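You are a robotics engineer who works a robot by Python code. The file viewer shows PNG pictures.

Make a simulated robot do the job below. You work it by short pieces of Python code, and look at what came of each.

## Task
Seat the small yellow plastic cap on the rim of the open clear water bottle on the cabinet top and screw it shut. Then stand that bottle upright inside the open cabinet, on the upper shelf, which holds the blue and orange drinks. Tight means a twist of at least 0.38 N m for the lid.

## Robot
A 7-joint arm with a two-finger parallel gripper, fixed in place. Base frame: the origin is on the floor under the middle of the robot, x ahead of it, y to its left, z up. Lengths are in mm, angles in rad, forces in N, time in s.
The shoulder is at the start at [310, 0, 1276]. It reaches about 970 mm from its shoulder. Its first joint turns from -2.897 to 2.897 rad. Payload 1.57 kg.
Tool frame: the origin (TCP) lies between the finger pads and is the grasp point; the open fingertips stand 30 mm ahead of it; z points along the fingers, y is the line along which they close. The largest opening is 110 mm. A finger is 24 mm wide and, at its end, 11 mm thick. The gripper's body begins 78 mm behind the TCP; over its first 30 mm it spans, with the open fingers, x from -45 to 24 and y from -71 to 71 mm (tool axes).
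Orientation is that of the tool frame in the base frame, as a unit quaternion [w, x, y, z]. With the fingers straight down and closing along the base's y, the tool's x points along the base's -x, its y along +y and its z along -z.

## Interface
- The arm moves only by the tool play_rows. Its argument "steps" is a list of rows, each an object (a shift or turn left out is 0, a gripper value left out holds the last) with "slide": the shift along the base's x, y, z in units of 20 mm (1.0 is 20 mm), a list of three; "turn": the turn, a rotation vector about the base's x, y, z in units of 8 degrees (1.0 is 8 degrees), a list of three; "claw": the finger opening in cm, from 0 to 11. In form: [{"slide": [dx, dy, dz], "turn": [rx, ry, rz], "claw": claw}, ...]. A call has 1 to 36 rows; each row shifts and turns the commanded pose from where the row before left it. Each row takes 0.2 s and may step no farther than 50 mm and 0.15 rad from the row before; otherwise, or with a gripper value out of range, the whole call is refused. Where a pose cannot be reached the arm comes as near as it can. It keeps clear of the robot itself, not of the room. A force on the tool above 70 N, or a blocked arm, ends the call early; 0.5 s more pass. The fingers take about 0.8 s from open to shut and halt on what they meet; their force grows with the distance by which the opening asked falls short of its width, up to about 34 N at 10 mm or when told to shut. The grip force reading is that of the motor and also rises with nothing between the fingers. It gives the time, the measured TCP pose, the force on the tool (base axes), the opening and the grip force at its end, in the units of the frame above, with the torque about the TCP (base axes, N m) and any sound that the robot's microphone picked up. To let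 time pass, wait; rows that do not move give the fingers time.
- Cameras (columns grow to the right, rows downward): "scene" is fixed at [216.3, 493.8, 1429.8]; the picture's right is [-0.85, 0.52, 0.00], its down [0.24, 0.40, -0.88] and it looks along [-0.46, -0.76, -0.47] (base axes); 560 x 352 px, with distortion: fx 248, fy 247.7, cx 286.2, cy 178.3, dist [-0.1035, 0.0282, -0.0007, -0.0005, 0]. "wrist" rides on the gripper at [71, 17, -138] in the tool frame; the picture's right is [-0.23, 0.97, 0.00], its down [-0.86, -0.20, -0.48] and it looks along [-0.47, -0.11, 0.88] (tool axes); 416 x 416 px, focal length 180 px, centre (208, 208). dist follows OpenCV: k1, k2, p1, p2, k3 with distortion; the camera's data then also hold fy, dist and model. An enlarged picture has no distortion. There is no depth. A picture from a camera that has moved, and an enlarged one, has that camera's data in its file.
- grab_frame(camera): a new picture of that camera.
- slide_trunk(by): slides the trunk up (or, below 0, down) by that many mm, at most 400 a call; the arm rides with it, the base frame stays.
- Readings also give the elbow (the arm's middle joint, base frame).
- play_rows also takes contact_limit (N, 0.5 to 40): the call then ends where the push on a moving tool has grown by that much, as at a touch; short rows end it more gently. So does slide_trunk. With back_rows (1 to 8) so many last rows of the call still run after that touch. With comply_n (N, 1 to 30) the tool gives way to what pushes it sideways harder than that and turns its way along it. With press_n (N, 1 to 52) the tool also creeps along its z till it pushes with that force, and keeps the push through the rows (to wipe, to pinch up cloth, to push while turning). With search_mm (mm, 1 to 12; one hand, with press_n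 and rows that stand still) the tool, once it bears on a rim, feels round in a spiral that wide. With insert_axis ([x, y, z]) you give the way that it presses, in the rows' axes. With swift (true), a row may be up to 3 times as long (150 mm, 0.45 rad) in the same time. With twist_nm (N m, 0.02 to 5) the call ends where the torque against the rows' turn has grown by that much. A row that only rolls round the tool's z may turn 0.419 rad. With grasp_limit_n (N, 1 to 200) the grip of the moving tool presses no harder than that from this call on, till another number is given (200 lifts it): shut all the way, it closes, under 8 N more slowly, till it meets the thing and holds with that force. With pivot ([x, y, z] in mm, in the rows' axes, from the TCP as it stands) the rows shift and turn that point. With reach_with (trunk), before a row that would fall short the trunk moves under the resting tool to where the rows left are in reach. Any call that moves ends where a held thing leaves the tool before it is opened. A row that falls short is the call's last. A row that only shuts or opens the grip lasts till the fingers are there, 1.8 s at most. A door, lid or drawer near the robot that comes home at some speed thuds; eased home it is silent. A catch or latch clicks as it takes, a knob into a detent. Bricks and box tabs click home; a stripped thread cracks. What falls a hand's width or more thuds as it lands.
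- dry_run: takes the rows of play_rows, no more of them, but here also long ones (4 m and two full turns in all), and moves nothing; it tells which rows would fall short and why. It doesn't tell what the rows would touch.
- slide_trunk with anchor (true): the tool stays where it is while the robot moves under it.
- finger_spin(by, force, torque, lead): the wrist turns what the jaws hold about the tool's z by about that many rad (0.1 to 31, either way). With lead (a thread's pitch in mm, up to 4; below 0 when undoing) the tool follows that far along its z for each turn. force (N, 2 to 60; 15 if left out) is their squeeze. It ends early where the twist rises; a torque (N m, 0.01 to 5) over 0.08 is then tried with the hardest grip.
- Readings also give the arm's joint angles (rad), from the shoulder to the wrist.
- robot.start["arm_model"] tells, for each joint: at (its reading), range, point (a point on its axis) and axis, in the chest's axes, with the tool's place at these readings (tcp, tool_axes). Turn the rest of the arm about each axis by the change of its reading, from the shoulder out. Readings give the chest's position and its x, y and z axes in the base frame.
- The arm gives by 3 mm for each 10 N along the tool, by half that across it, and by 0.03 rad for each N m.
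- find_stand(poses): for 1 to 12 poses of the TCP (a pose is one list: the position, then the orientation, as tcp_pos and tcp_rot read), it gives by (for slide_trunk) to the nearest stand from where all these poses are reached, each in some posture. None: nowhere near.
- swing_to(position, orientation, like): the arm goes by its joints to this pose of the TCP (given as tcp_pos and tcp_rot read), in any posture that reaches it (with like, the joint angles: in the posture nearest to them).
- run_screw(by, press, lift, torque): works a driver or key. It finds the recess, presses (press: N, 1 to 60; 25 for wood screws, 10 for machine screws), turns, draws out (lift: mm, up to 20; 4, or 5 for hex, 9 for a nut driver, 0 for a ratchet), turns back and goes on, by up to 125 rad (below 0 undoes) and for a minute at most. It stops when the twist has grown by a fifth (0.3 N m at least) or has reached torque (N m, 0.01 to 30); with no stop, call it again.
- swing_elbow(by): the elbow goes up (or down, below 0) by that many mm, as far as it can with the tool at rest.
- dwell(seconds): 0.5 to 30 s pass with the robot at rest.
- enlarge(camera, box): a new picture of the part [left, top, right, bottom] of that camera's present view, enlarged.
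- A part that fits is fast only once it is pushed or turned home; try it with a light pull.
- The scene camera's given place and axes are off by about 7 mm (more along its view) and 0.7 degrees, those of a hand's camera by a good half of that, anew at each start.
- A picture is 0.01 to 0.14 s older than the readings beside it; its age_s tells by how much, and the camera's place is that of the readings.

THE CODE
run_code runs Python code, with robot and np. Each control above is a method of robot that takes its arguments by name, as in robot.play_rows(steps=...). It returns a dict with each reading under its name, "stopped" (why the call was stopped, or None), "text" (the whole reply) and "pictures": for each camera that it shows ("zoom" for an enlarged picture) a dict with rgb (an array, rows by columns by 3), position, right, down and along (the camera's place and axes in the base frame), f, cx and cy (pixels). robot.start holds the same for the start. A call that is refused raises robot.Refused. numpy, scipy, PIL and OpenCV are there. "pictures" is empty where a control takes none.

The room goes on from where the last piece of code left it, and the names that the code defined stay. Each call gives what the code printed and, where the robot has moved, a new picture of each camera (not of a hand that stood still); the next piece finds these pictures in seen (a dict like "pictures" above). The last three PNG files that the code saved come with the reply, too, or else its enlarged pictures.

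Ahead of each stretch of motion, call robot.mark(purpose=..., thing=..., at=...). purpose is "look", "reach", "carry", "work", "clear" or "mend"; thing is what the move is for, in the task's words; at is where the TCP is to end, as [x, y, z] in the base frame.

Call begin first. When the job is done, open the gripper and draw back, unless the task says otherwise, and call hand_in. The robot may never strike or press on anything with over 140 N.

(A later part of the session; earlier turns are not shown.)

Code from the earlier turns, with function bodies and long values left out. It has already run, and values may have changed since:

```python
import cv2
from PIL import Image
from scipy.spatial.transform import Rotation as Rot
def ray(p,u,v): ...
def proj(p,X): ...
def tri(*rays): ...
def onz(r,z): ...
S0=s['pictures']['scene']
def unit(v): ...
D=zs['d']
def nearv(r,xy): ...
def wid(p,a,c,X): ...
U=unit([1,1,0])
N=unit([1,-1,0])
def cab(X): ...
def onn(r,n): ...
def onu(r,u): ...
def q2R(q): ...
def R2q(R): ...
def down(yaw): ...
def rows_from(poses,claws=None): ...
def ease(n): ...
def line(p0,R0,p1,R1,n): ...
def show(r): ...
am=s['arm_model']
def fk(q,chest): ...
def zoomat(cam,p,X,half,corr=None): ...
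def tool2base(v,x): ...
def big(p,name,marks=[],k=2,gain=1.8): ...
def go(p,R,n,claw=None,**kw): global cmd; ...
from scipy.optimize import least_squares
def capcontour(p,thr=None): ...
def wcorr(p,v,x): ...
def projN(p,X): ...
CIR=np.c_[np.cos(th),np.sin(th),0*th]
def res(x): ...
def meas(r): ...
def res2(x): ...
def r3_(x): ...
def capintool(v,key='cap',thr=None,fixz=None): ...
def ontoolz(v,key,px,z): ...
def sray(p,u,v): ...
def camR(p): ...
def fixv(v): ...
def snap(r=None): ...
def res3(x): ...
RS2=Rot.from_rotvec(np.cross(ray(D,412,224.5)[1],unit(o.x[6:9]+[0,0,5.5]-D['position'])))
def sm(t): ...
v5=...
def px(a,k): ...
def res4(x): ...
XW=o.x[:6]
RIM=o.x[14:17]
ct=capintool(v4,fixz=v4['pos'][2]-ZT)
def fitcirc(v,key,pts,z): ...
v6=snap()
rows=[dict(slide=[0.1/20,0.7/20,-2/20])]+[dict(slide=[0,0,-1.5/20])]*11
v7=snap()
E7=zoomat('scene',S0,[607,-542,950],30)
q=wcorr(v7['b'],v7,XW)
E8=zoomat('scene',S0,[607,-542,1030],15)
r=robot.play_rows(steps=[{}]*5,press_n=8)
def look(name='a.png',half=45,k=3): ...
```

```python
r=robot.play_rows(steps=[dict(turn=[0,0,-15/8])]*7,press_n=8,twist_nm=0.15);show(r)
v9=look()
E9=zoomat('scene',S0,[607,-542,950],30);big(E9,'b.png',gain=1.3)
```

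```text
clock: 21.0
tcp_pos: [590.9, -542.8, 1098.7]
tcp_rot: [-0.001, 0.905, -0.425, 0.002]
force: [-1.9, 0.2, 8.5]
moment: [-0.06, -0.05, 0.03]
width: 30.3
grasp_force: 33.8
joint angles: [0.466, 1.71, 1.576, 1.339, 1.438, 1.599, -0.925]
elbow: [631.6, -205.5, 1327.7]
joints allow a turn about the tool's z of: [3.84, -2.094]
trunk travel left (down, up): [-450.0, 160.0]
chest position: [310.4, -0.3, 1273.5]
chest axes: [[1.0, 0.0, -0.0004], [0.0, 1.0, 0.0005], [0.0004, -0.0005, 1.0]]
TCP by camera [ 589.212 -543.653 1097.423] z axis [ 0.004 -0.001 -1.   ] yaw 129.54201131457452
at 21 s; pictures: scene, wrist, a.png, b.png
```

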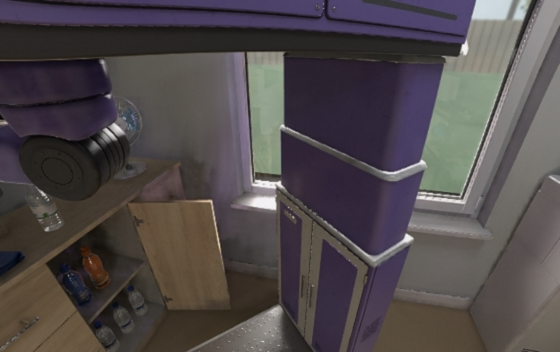

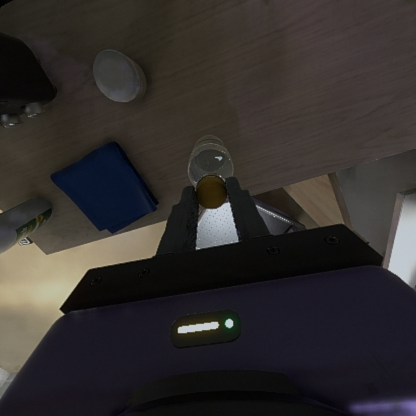

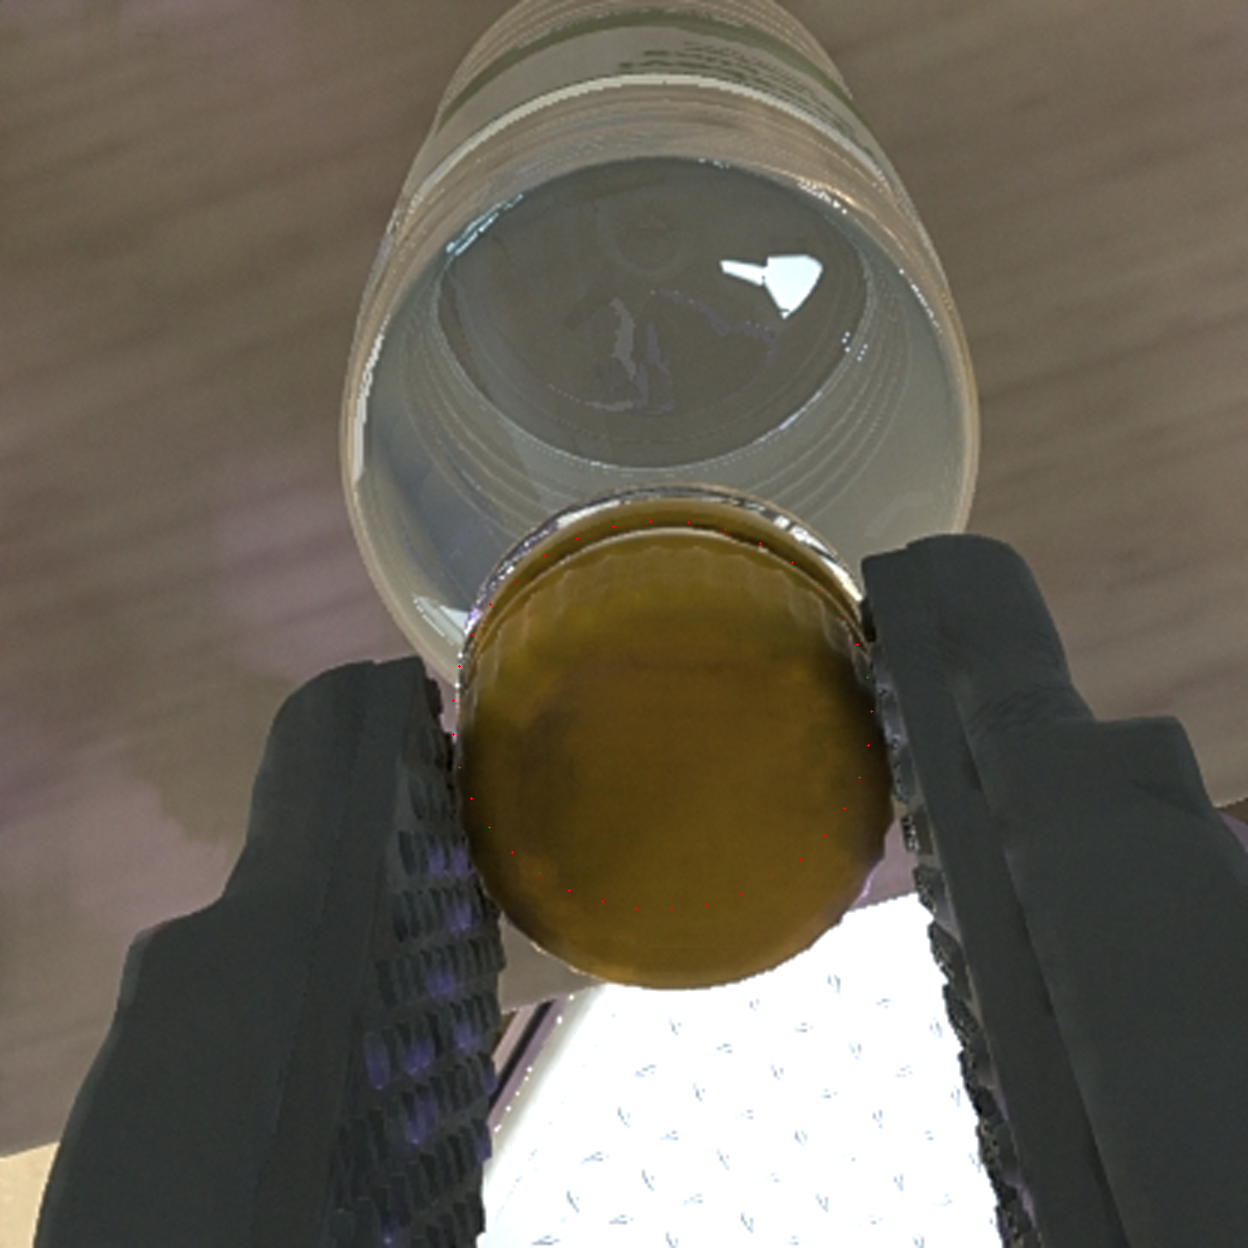

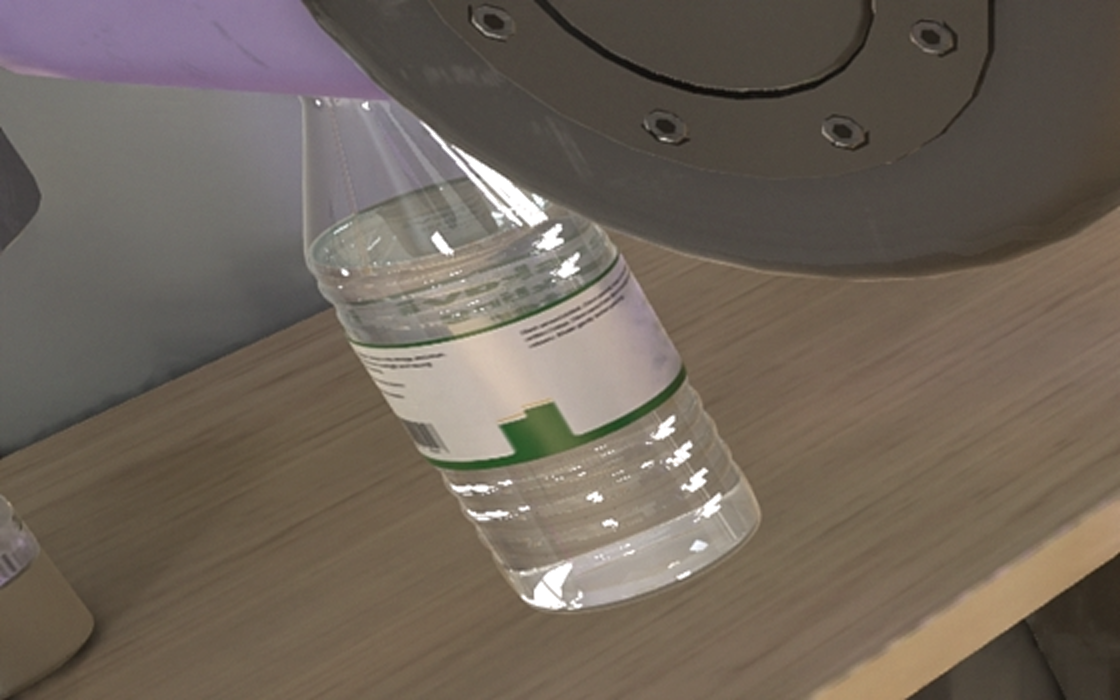

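```python
r=robot.play_rows(steps=[dict(turn=[0,0,-14/8])]*15,press_n=18,twist_nm=0.3);show(r)
v10=look(k=2)
E10=zoomat('scene',S0,[607,-542,950],30);big(E10,'b.png',gain=1.3)
```

```text
clock: 24.5
tcp_pos: [590.0, -541.8, 1095.8]
tcp_rot: [-0.003, 0.642, 0.766, -0.005]
force: [-2.8, 0.2, 17.1]
moment: [0.14, 0.22, 0.13]
width: 30.3
grasp_force: 34.3
joint angles: [0.464, 1.656, 1.508, 1.332, 1.492, 1.644, 2.735]
elbow: [633.5, -202.8, 1309.6]
joints allow a turn about the tool's z of: [0.175, -5.76]
trunk travel left (down, up): [-450.0, 160.0]
chest position: [310.0, -1.0, 1273.8]
chest axes: [[1.0, -0.0001, -0.0002], [0.0001, 1.0, 0.0002], [0.0002, -0.0002, 1.0]]
TCP by camera [ 588.477 -542.391 1096.595] z axis [-0.01  -0.007 -1.   ] yaw -79.99018857068971
at 24 s; pictures: scene, wrist, a.png, b.png
```

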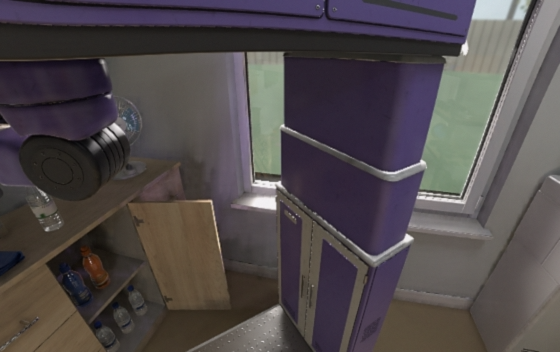

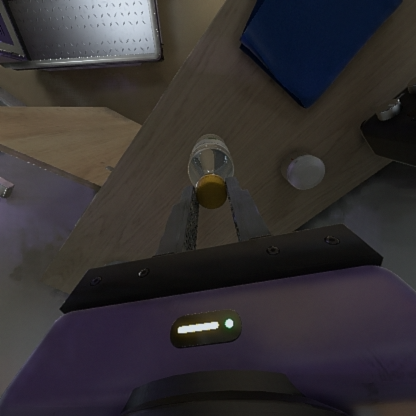

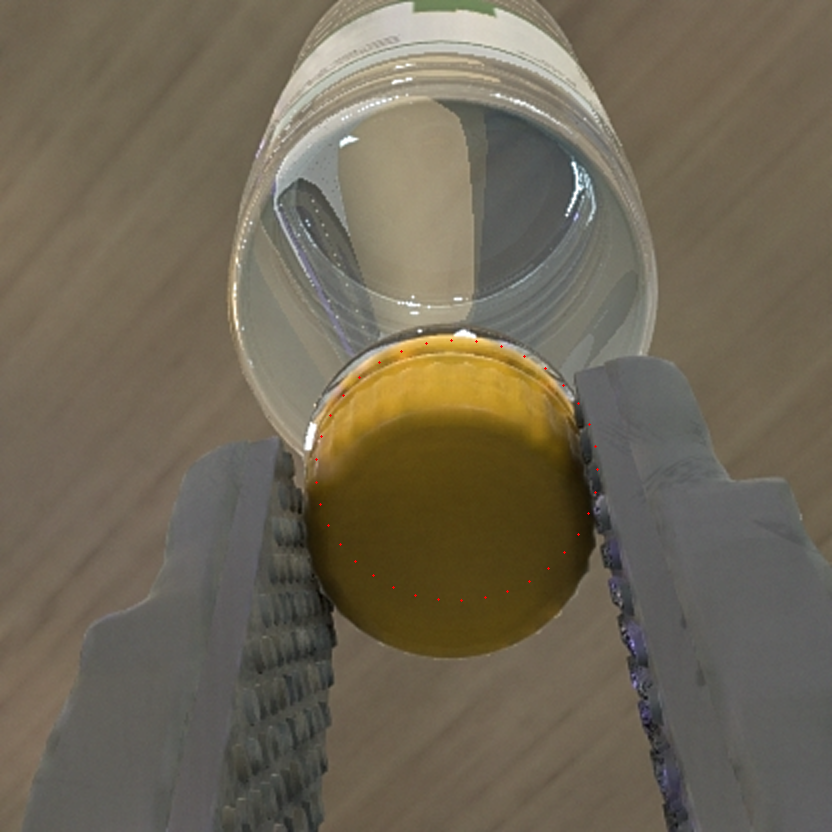

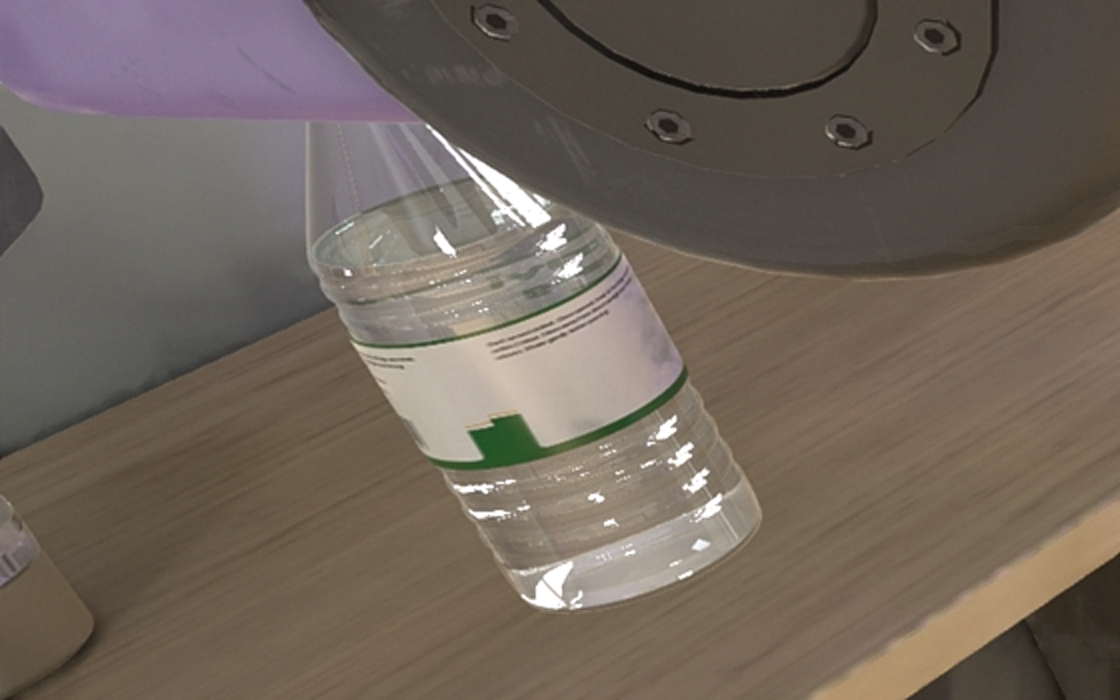

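```python
lo=np.array(am['range'])[:,0];hi=np.array(am['range'])[:,1]
def ik(p,R,q0,chest,w=3.0):
    q0=np.clip(q0,lo+1e-3,hi-1e-3)
    def f(q):
        t,Rq,_=fk(q,chest);return np.r_[t-p,200*(Rq*R.inv()).as_rotvec(),w*(q-q0)]
    o=least_squares(f,q0,bounds=(lo,hi));return o.x,np.linalg.norm(o.fun[:6])
def side(yaw,tilt,camtop):
    # tool z points along yaw, tilted down by tilt
    a=np.radians(yaw);t=np.radians(tilt)
    z=np.array([np.cos(a)*np.cos(t),np.sin(a)*np.cos(t),-np.sin(t)]);x=np.array([np.cos(a)*np.sin(t),np.sin(a)*np.sin(t),np.cos(t)])
    if not camtop:x=-x
    return Rot.from_matrix(np.c_[x,np.cross(z,x),z])
def uncab(u,n,z): return U*u+N*n+[0,0,z]
qn=np.array(r['joint angles']);CH=np.array([310,0,1274.])
for top in (True,False):
  for tilt in (15,35):
    q=qn.copy()
    if top:q[6]-=np.pi
    Rs=down(100 if top else -80)
    seq=[([589,-542,1140],Rs,1274),([550,-460,1050],side(-65,tilt,top),1274),([589,-542,965],side(-65,tilt,top),1274),(uncab(-30,590,985),side(-68,tilt,top),1274),(uncab(-50,590,590),side(-70,tilt,top),1050),(uncab(-130,775,565),side(-70,tilt,top),1050)]
    print(top,tilt)
    for a,b_ in zip(seq[:-1],seq[1:]):
        for (p,R),zc_ in zip(line(a[0],a[1],b_[0],b_[1],8),np.linspace(a[2],b_[2],9)):
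            ch=np.array([310,0,zc_]);q,e=ik(p,R,q,ch)
        print('  ',q.round(2),round(e,1),'elbow',cab(fk(q,ch)[2][3]).round())
    print(robot.find_stand(poses=[list(map(float,a[0]))+R2q(a[1]) for a in seq[1:]])['text'])
```

```text
True 15
   [-0.7  -0.77  1.3   2.42  2.86  1.24  1.  ] 2.0 elbow [-41. 233. 995.]
   [-0.9  -0.87  1.3   2.02  2.78  1.02  1.29] 0.0 elbow [ -61.  287. 1023.]
   [-0.21 -1.1   0.87  2.45  2.65  0.91  1.38] 0.0 elbow [ -73.   63. 1082.]
   [-0.06 -0.83  0.69  1.98  2.16  0.61  1.66] 0.0 elbow [  7.  61. 773.]
   [-0.75 -0.7   1.32  1.4   2.28  0.46  1.7 ] 0.0 elbow [-20. 246. 753.]
by: None
True 35
   [-0.06  1.28  1.72  2.41  2.77  1.35 -1.26] 0.0 elbow [ 469.  487. 1161.]
   [ 0.09  1.28  1.84  2.03  2.86  1.08 -1.33] 2.9 elbow [ 425.  520. 1157.]
   [ 0.91  1.99  2.56  2.52  2.86  1.48 -2.66] 0.0 elbow [ 154.  574. 1401.]
   [ 0.97  1.54  2.57  2.11  2.86  1.5  -2.5 ] 32.3 elbow [ 129.  588. 1006.]
   [ 0.99  1.52  2.57  1.5   2.86  0.91 -2.36] 17.6 elbow [ 122.  585. 1001.]
by: None
False 15
   [-0.57  0.28  1.65  2.4   2.86  1.06  3.  ] 26.0 elbow [312. 278. 908.]
   [-0.22  0.32  1.4   2.    2.86  0.74  3.  ] 30.0 elbow [307. 318. 915.]
   [-1.26  0.38  2.57  2.48  2.86  0.86  3.  ] 67.5 elbow [329. 185. 909.]
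   [-1.06  0.45  2.57  1.98  2.86  0.33  3.  ] 74.8 elbow [359. 201. 694.]
   [0.36 0.28 1.15 1.38 2.86 0.2  3.  ] 55.9 elbow [237. 342. 688.]
by: None
False 35
   [-0.07  1.28  1.72  2.41  2.78  1.35  1.88] 0.0 elbow [ 469.  487. 1161.]
   [0.09 1.28 1.84 2.03 2.86 1.08 1.81] 2.9 elbow [ 425.  520. 1156.]
   [0.91 1.99 2.56 2.52 2.86 1.48 0.48] 0.0 elbow [ 154.  574. 1401.]
   [0.97 1.54 2.57 2.11 2.86 1.5  0.64] 32.4 elbow [ 129.  588. 1006.]
   [0.99 1.52 2.57 1.5  2.86 0.91 0.78] 17.6 elbow [ 122.  585. 1001.]
by: None
at 24 s; pictures: scene, wrist
```

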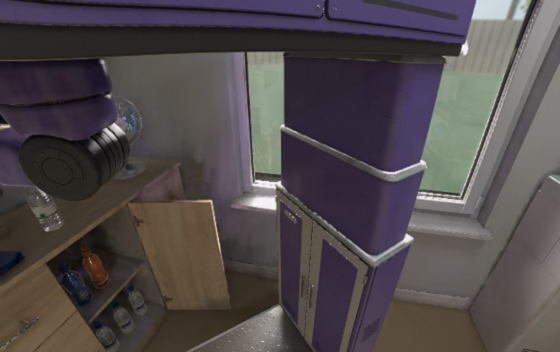

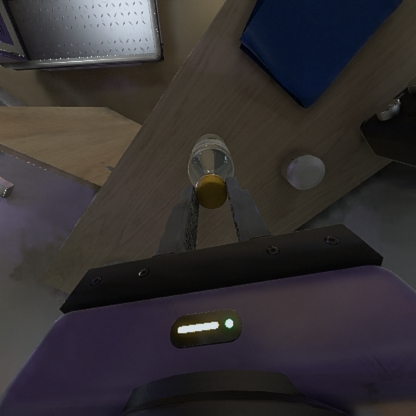

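```python
rows=[dict(slide=[0,0,4/20]),dict(claw=4.4)]+[dict(turn=[0,0,22/8])]*6
r=robot.play_rows(steps=rows);show(r)
v11=look(k=2,half=40)
q=wcorr(v11['cap'],v11,XW)
big(q,'a.png',list(tool2base(v11,CIR[::5]*15.47+[0,0,v11['pos'][2]-(1096.6-34.4+11.5)])),k=3,gain=1.5)
E11=zoomat('scene',S0,[607,-542,950],30);big(E11,'b.png',gain=1.3)
```

```text
clock: 26.9
tcp_pos: [590.3, -542.8, 1092.0]
tcp_rot: [0.001, -0.438, 0.899, 0.001]
force: [-0.5, 0.3, -0.1]
moment: [0.05, 0.02, 0.02]
width: 44.2
grasp_force: 0.1
joint angles: [0.466, 1.696, 1.574, 1.337, 1.45, 1.597, 0.431]
elbow: [630.8, -204.5, 1321.1]
joints allow a turn about the tool's z of: [2.443, -3.491]
trunk travel left (down, up): [-450.0, 160.0]
chest position: [310.2, -3.5, 1274.9]
chest axes: [[1.0, 0.0, -0.0006], [0.0, 1.0, 0.0008], [0.0006, -0.0008, 1.0]]
TCP by camera [ 590.507 -542.598 1091.963] z axis [ 0.002  0.004 -1.   ] yaw 51.88436017897433
at 27 s; pictures: scene, wrist, a.png, b.png
```

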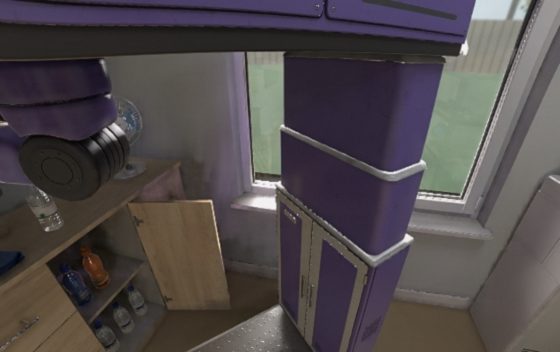

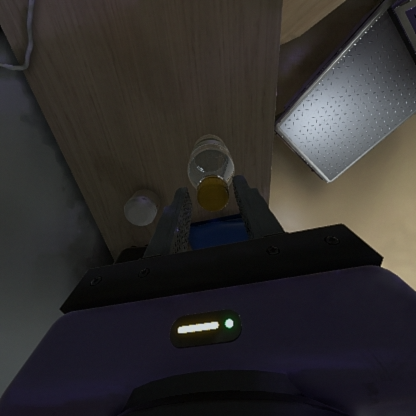

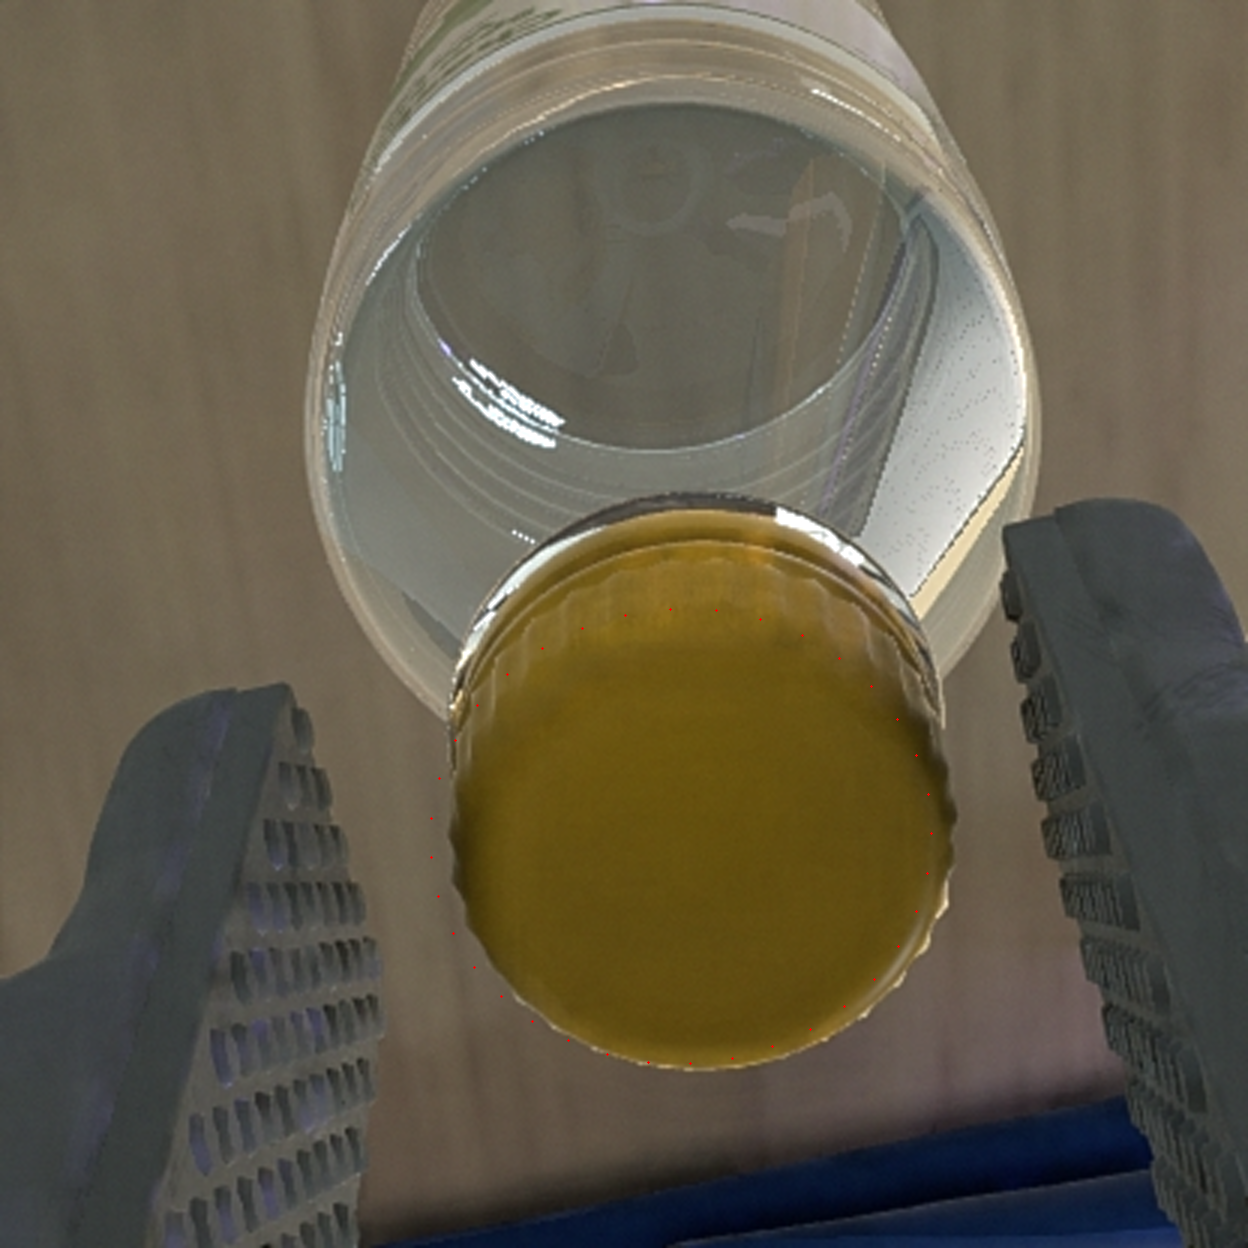

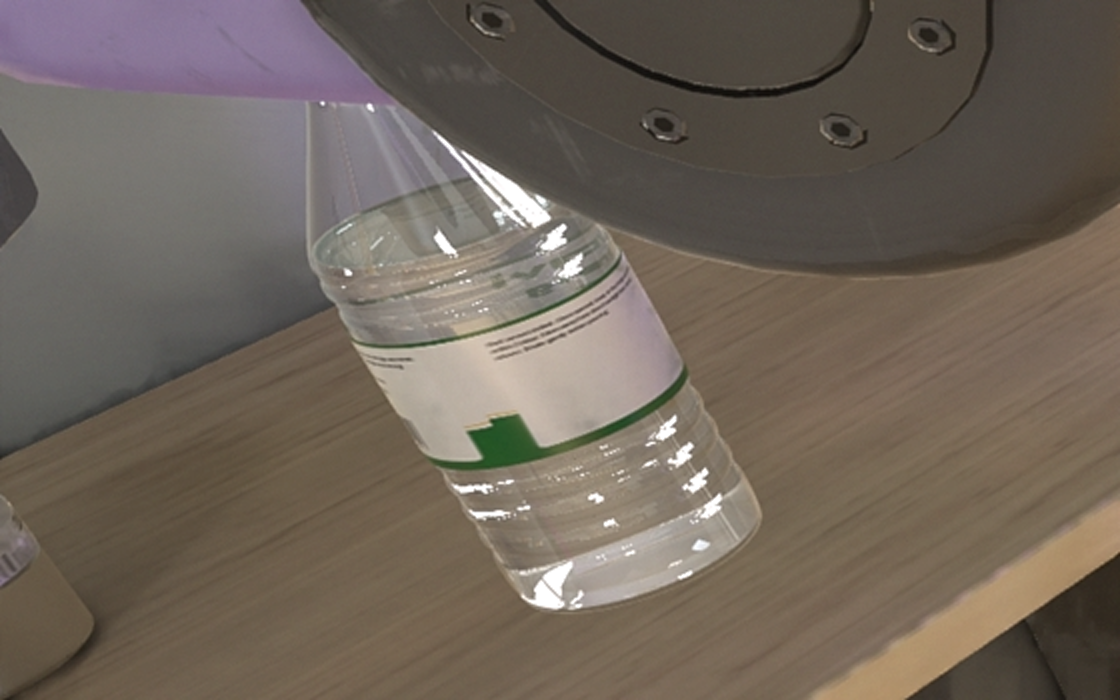

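```python
r=robot.play_rows(steps=[dict(slide=[-1.2/20,1.0/20,2.8/20]),dict(claw=0.0)]);print(r['width'],r['tcp_pos'],r['force'],r['moment'])
r=robot.play_rows(steps=[{}]*4+[dict(turn=[0,0,-4/8])]*11,press_n=38,twist_nm=0.48);show(r)
v12=look(k=2,half=40)
E12=zoomat('scene',S0,[607,-542,950],30);big(E12,'b.png',gain=1.3)
```

```text
30.4 [588.9, -541.7, 1094.0] [-0.3, -0.1, -0.5] [-0.03, -0.04, -0.02]
clock: 32.7
tcp_pos: [588.4, -542.6, 1093.1]
tcp_rot: [0.0, -0.078, 0.997, -0.007]
force: [-0.2, 0.2, 37.2]
moment: [0.13, 0.12, 0.37]
width: 30.4
grasp_force: 33.6
joint angles: [0.459, 1.684, 1.555, 1.349, 1.468, 1.599, 1.173]
elbow: [635.1, -202.3, 1321.1]
joints allow a turn about the tool's z of: [1.745, -4.189]
trunk travel left (down, up): [-450.0, 160.0]
chest position: [310.6, 0.8, 1274.8]
chest axes: [[1.0, 0.0, 0.0001], [0.0, 1.0, -0.0004], [-0.0001, 0.0004, 1.0]]
TCP by camera [ 586.475 -543.127 1093.547] z axis [ 0.002 -0.013 -1.   ] yaw 8.917504196193118
at 33 s; pictures: scene, wrist, a.png, b.png
```

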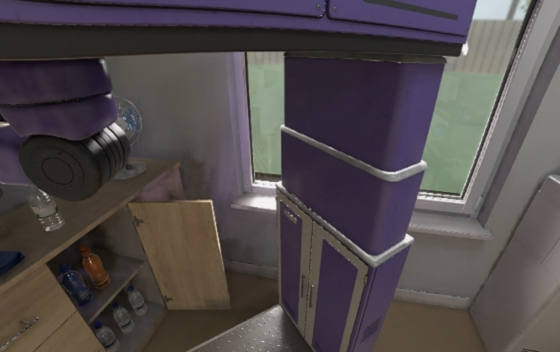

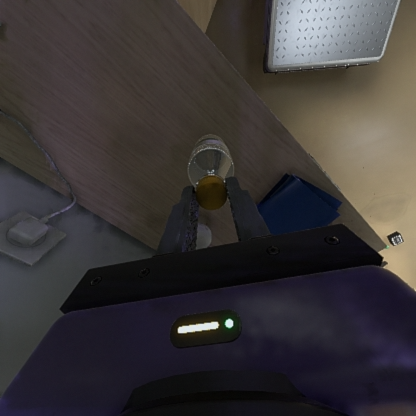

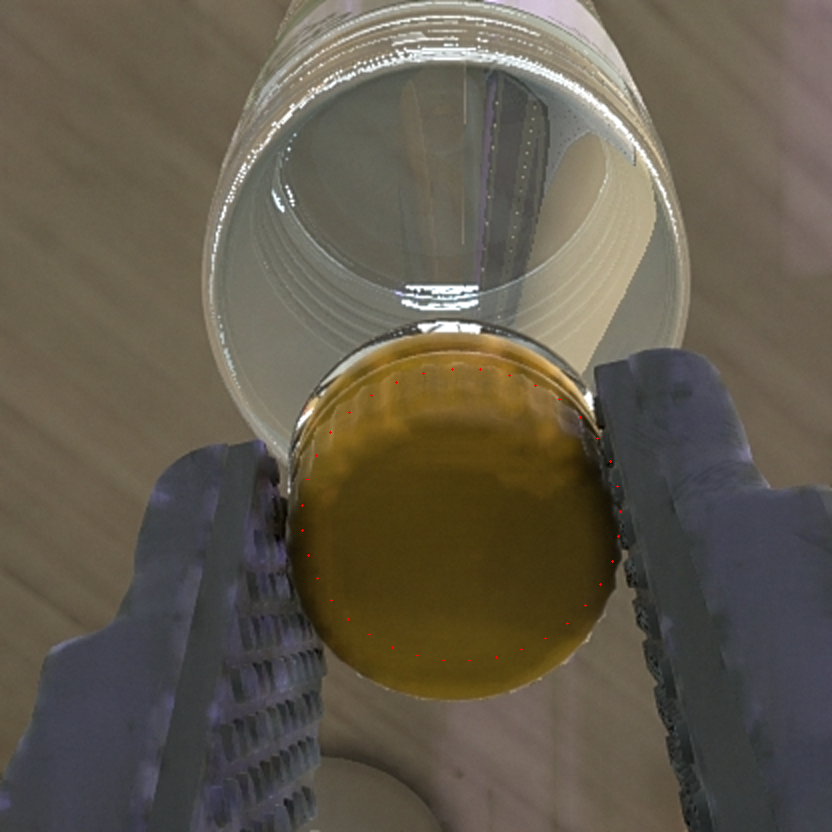

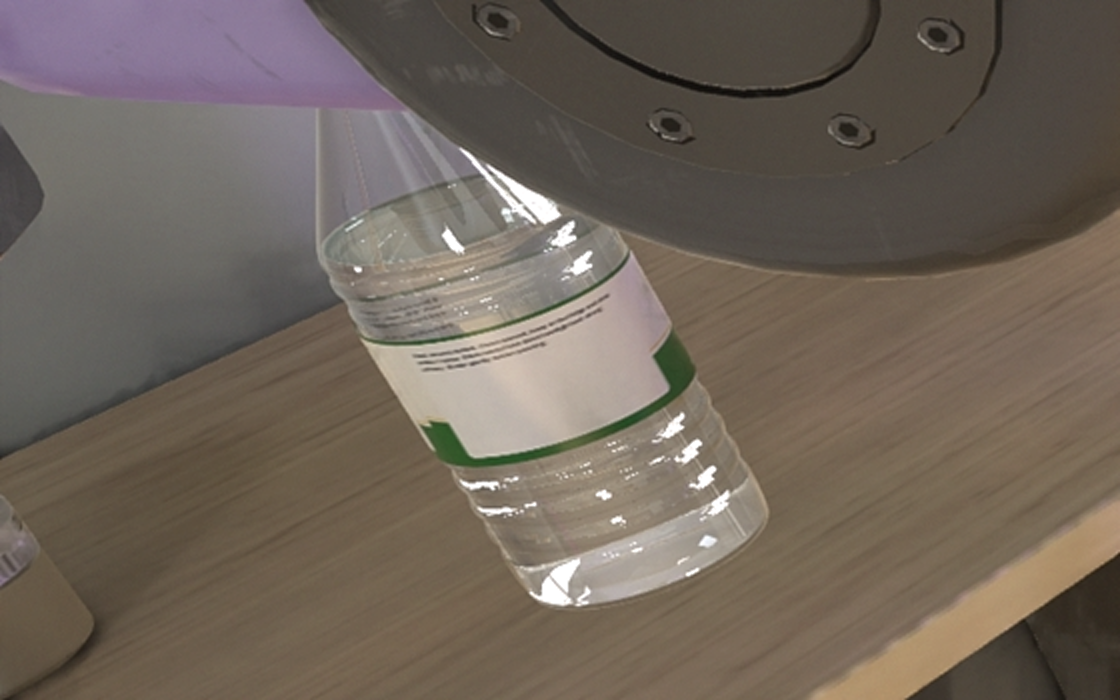

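```python
r=robot.play_rows(steps=[{}]*3+[dict(turn=[0,0,-3/8])]*8,press_n=51,twist_nm=0.22);show(r)
v13=look(k=2,half=40)
E13=zoomat('scene',S0,[607,-542,950],30);big(E13,'b.png',gain=1.3)
g=robot.grab_frame(camera='wrist');print(g.keys(),g['text'])
```

```text
clock: 36.0
tcp_pos: [588.6, -542.3, 1087.1]
tcp_rot: [0.002, 0.13, 0.991, -0.008]
force: [0.4, 0.1, 49.0]
moment: [0.09, 0.08, 0.4]
width: 30.3
grasp_force: 33.7
joint angles: [0.459, 1.67, 1.555, 1.354, 1.484, 1.592, 1.588]
elbow: [634.0, -203.5, 1315.5]
joints allow a turn about the tool's z of: [1.396, -4.712]
trunk travel left (down, up): [-450.0, 160.0]
chest position: [310.4, 1.3, 1274.9]
chest axes: [[1.0, 0.0, 0.0002], [0.0, 1.0, -0.0008], [-0.0002, 0.0008, 1.0]]
TCP by camera [ 588.334 -543.323 1087.327] z axis [ 0.003 -0.018 -1.   ] yaw -15.080129264127859
dict_keys(['stopped', 'text', 'taken', 'pictures']) taken
at 36 s; pictures: scene, wrist, a.png, b.png
```

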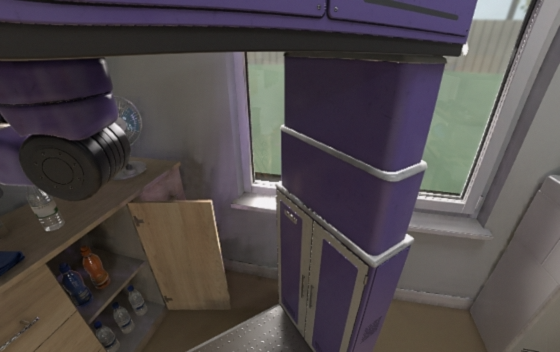

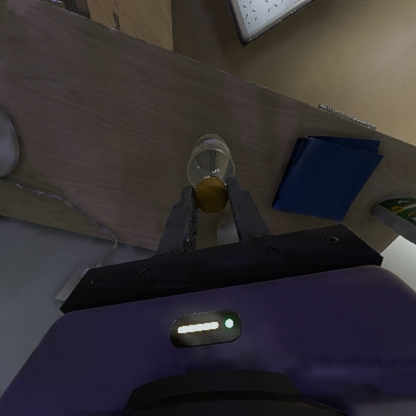

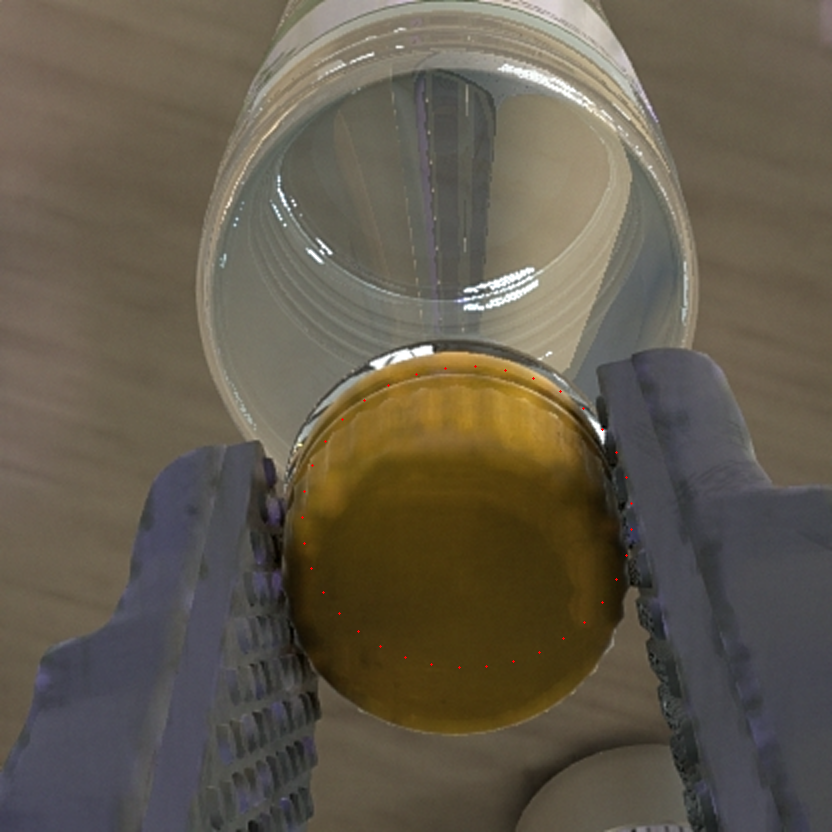

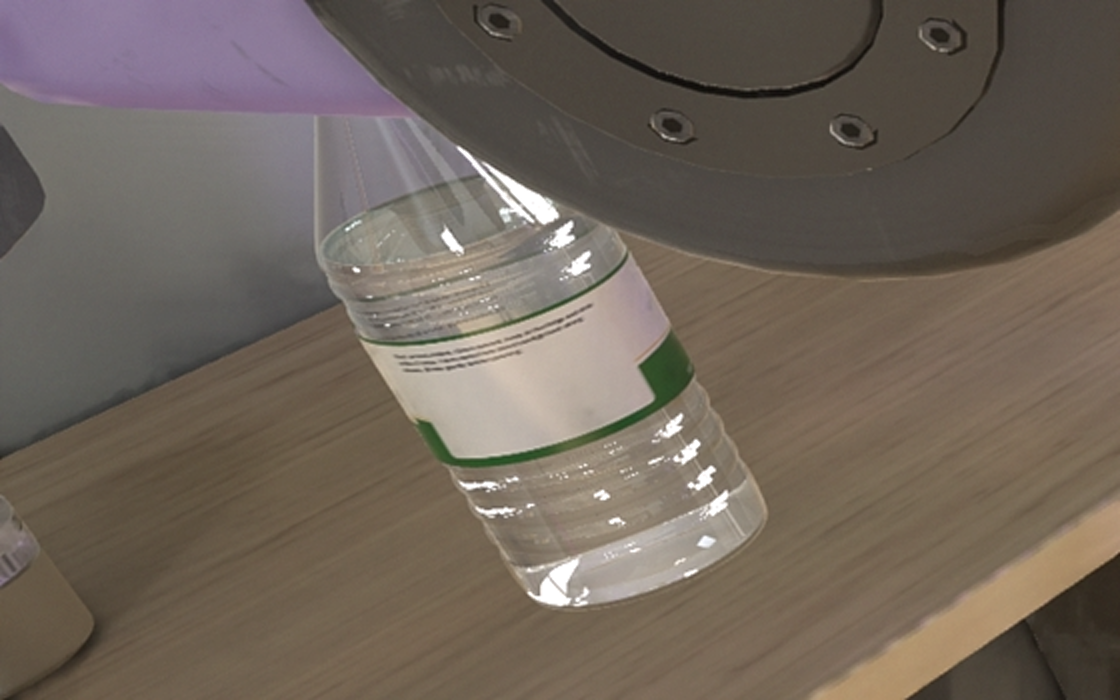

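```python
def scorr(p):
    q=dict(p)
    for k in('right','down','along'): q[k]=RS2.apply(p[k])
    return q
def unwrap(q,c,rad,z0,z1,a0,a1,kz=4,ka=5):
    a=np.radians(np.arange(a0,a1,1/ka));z=np.arange(z1,z0,-1/kz)
    A_,Z_=np.meshgrid(a,z);X=np.c_[c[0]+rad*np.cos(A_.ravel()),c[1]+rad*np.sin(A_.ravel()),Z_.ravel()]
    uv=projN(q,X).astype(np.float32)
    return cv2.remap(q['rgb'],uv[:,0].reshape(A_.shape),uv[:,1].reshape(A_.shape),cv2.INTER_CUBIC)
ims=[]
for Ei,(l,rr) in ((E7,((354,340),(622,252))),(E9,((349,341),(618,254))),(E10,((353,340),(621,252))),(E12,((361,337),(630,249))),(E13,((360,337),(629,250)))):
    q=scorr(Ei);m=(np.array(l)+rr)/2
    c=nearv(ray(q,*px(m,2)),[589.5,-542.5]);print(c)
    ims.append(unwrap(q,c,31.8,910,965,30,190,kz=3,ka=8))
im=np.vstack(ims)
for a in range(0,160,10): im[:,a*8]=im[:,a*8]//2
Image.fromarray(np.clip(im*1.4,0,255).astype(np.uint8)).save('a.png')
ims=[]
for v in (v11,v12,v13):
    im=cv2.resize(v['cap']['rgb'][150:380,125:335],None,fx=3,fy=3,interpolation=cv2.INTER_CUBIC);ims.append(np.clip(im*2.0,0,255).astype(np.uint8))
Image.fromarray(np.hstack(ims)).save('b.png')
```

```text
[ 590.036 -542.307  967.391]
[ 591.053 -541.938  967.369]
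[ 590.225 -542.238  967.496]
[ 588.28  -542.938  967.594]
[ 588.526 -542.85   967.534]
at 36 s; pictures: a.png, b.png
```

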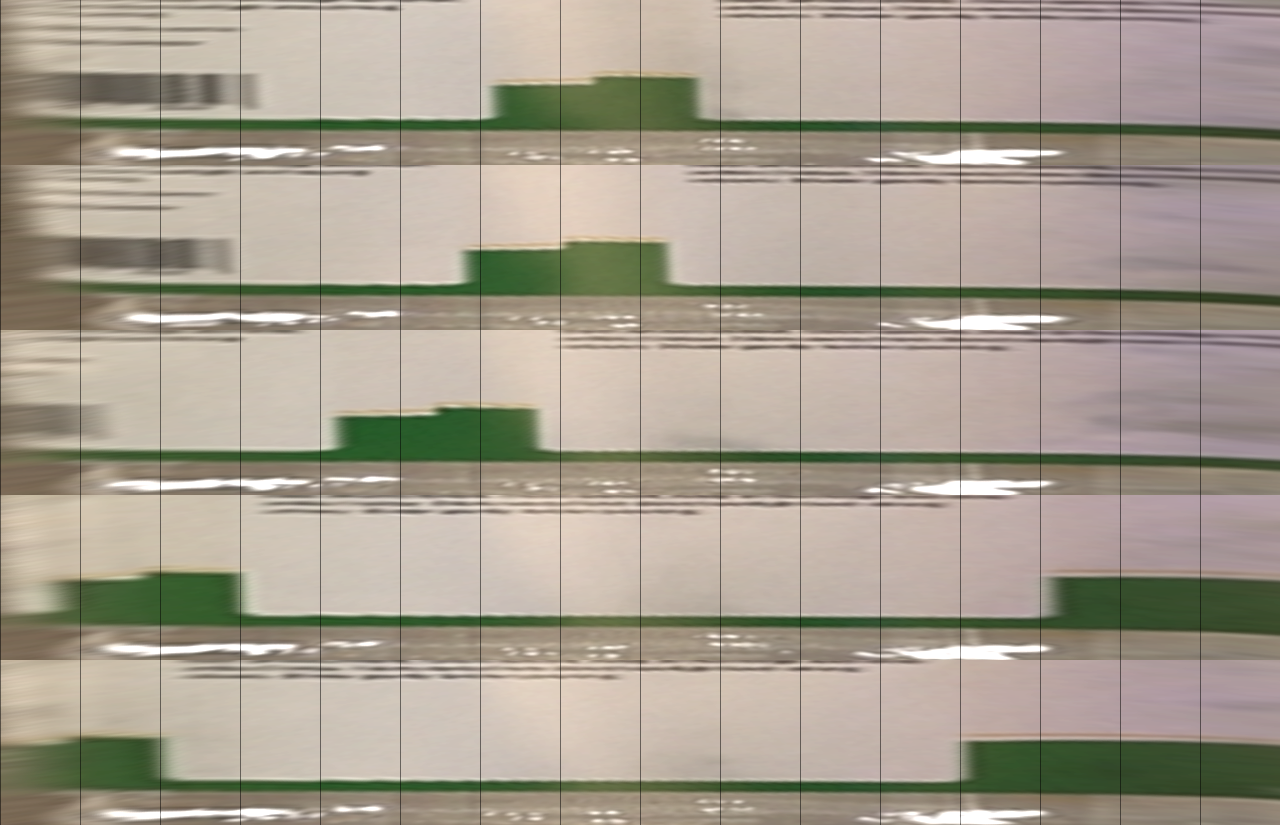

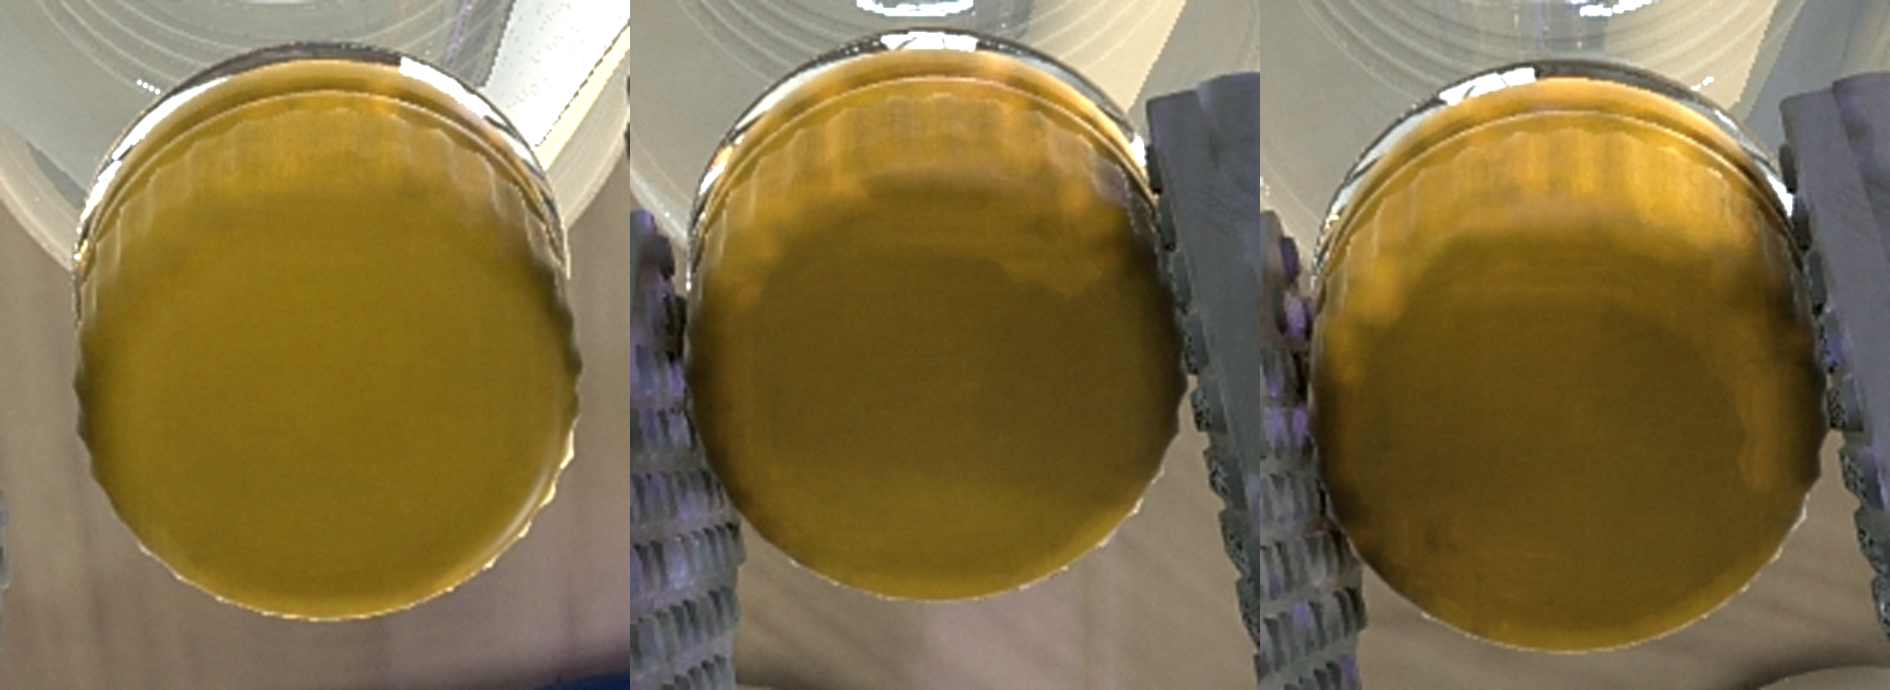

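```python
rows=[dict(slide=[0,0,8/20]),dict(slide=[0,0,8/20]),dict(claw=4.2),dict(slide=[0,0,10/20],turn=[0,0,1]),dict(turn=[0,0,2])]
r=robot.play_rows(steps=rows);show(r)
v14=look(k=2,half=40)
q=wcorr(v14['cap'],v14,XW)
big(q,'a.png',list(tool2base(v14,CIR[::5]*15.47+[0,0,v14['pos'][2]-(1096.6-34.4+11.5)])),k=3,gain=1.5)
```

```text
clock: 38.1
tcp_pos: [589.8, -541.3, 1088.4]
tcp_rot: [-0.002, -0.068, 0.998, -0.001]
force: [-0.8, -0.3, 0.1]
moment: [-0.03, -0.04, 0.0]
width: 41.6
grasp_force: 0.2
joint angles: [0.459, 1.686, 1.569, 1.349, 1.457, 1.595, 1.197]
elbow: [631.5, -198.8, 1315.6]
joints allow a turn about the tool's z of: [1.745, -4.189]
trunk travel left (down, up): [-450.0, 160.0]
chest position: [311.3, -0.7, 1275.4]
chest axes: [[1.0, 0.0, -0.0006], [0.0, 1.0, 0.0007], [0.0006, -0.0007, 1.0]]
TCP by camera [ 589.648 -540.975 1088.945] z axis [-0.002  0.    -1.   ] yaw 7.720061751382016
at 38 s; pictures: scene, wrist, a.png
```

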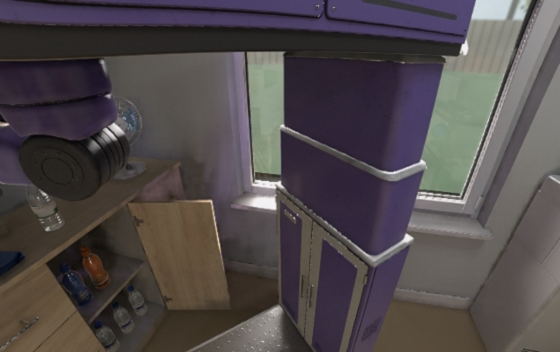

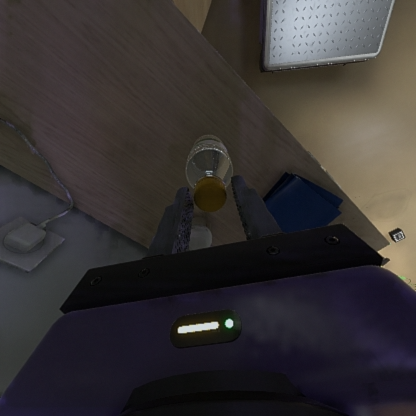

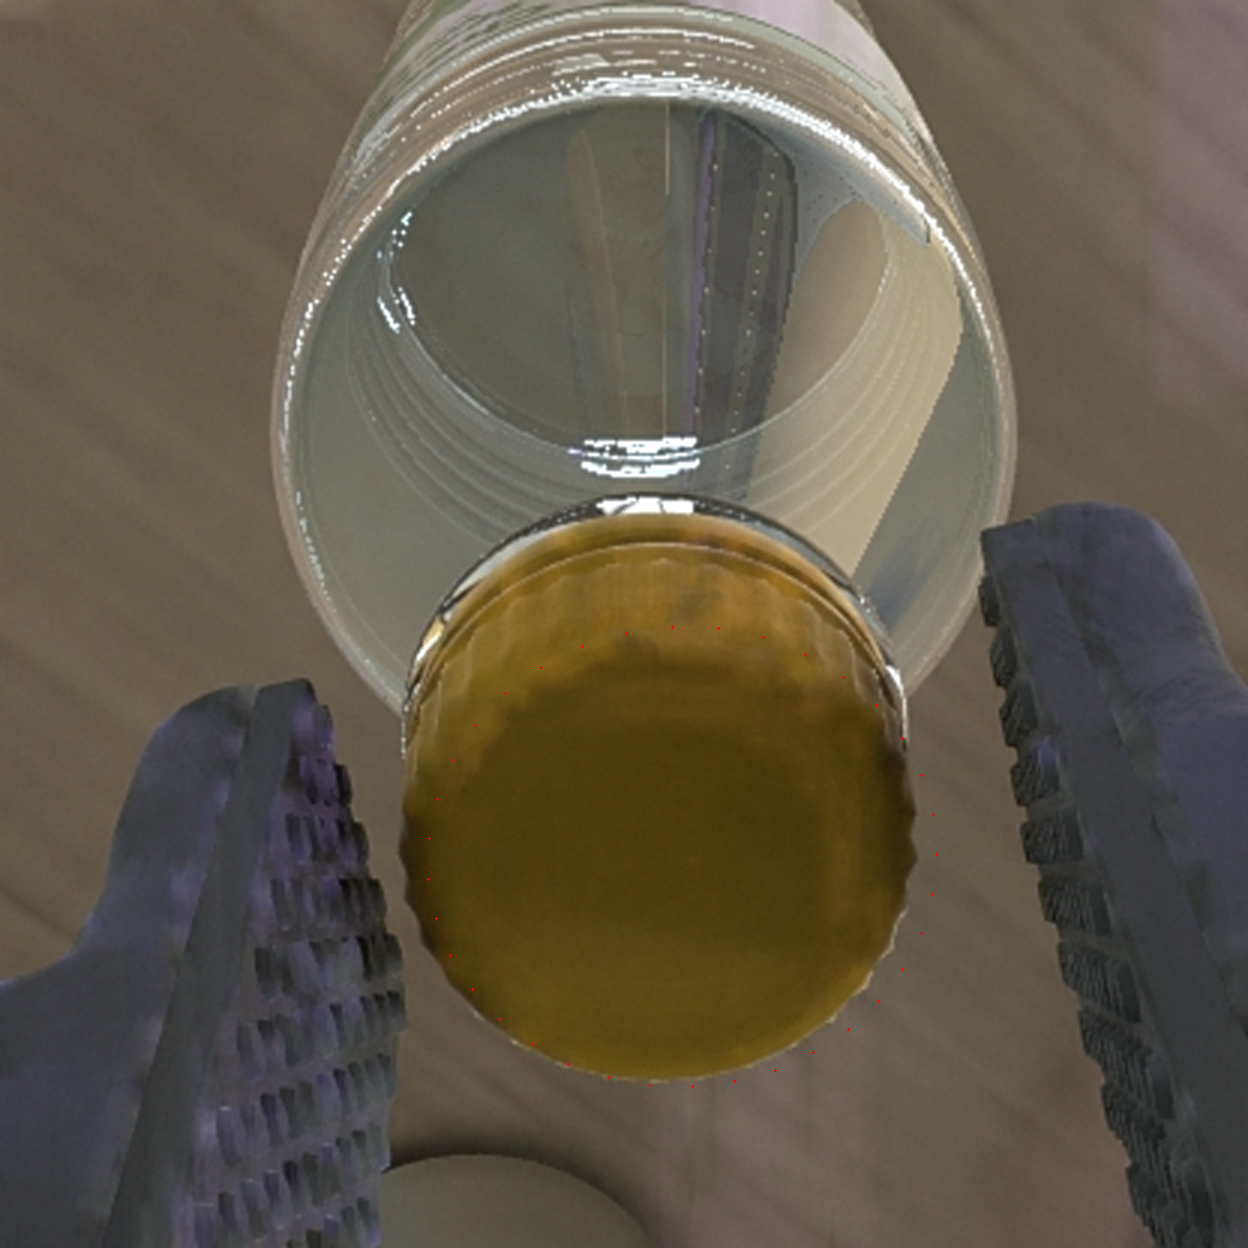

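```python
r=robot.play_rows(steps=[dict(slide=[-0.4/20,-1.4/20,8/20]),dict(claw=0.0)]);print(r['width'],r['tcp_pos'],r['force'],r['moment'])
r=robot.play_rows(steps=[{}]+[dict(turn=[0,0,-3.5/8])]*6,press_n=49,twist_nm=0.44);show(r)
v15=look(k=2,half=40)
E15=zoomat('scene',S0,[607,-542,950],30);big(E15,'b.png',gain=1.3)
```

```text
30.7 [589.5, -543.0, 1096.4] [-1.2, 0.7, 0.4] [0.06, 0.2, 0.02]
clock: 41.8
tcp_pos: [590.0, -544.2, 1090.6]
tcp_rot: [0.003, 0.106, 0.994, -0.005]
force: [1.6, 1.4, 44.5]
moment: [0.16, 0.07, 0.34]
width: 30.7
grasp_force: 33.8
joint angles: [0.464, 1.682, 1.56, 1.342, 1.471, 1.597, 1.545]
elbow: [632.0, -203.9, 1319.6]
joints allow a turn about the tool's z of: [1.396, -4.538]
trunk travel left (down, up): [-450.0, 160.0]
chest position: [309.7, 0.4, 1273.8]
chest axes: [[1.0, 0.0, 0.0002], [0.0, 1.0, -0.0007], [-0.0002, 0.0007, 1.0]]
TCP by camera [ 588.247 -543.322 1091.166] z axis [ 0.005 -0.008 -1.   ] yaw -12.182607207482514
at 42 s; pictures: scene, wrist, a.png, b.png
```

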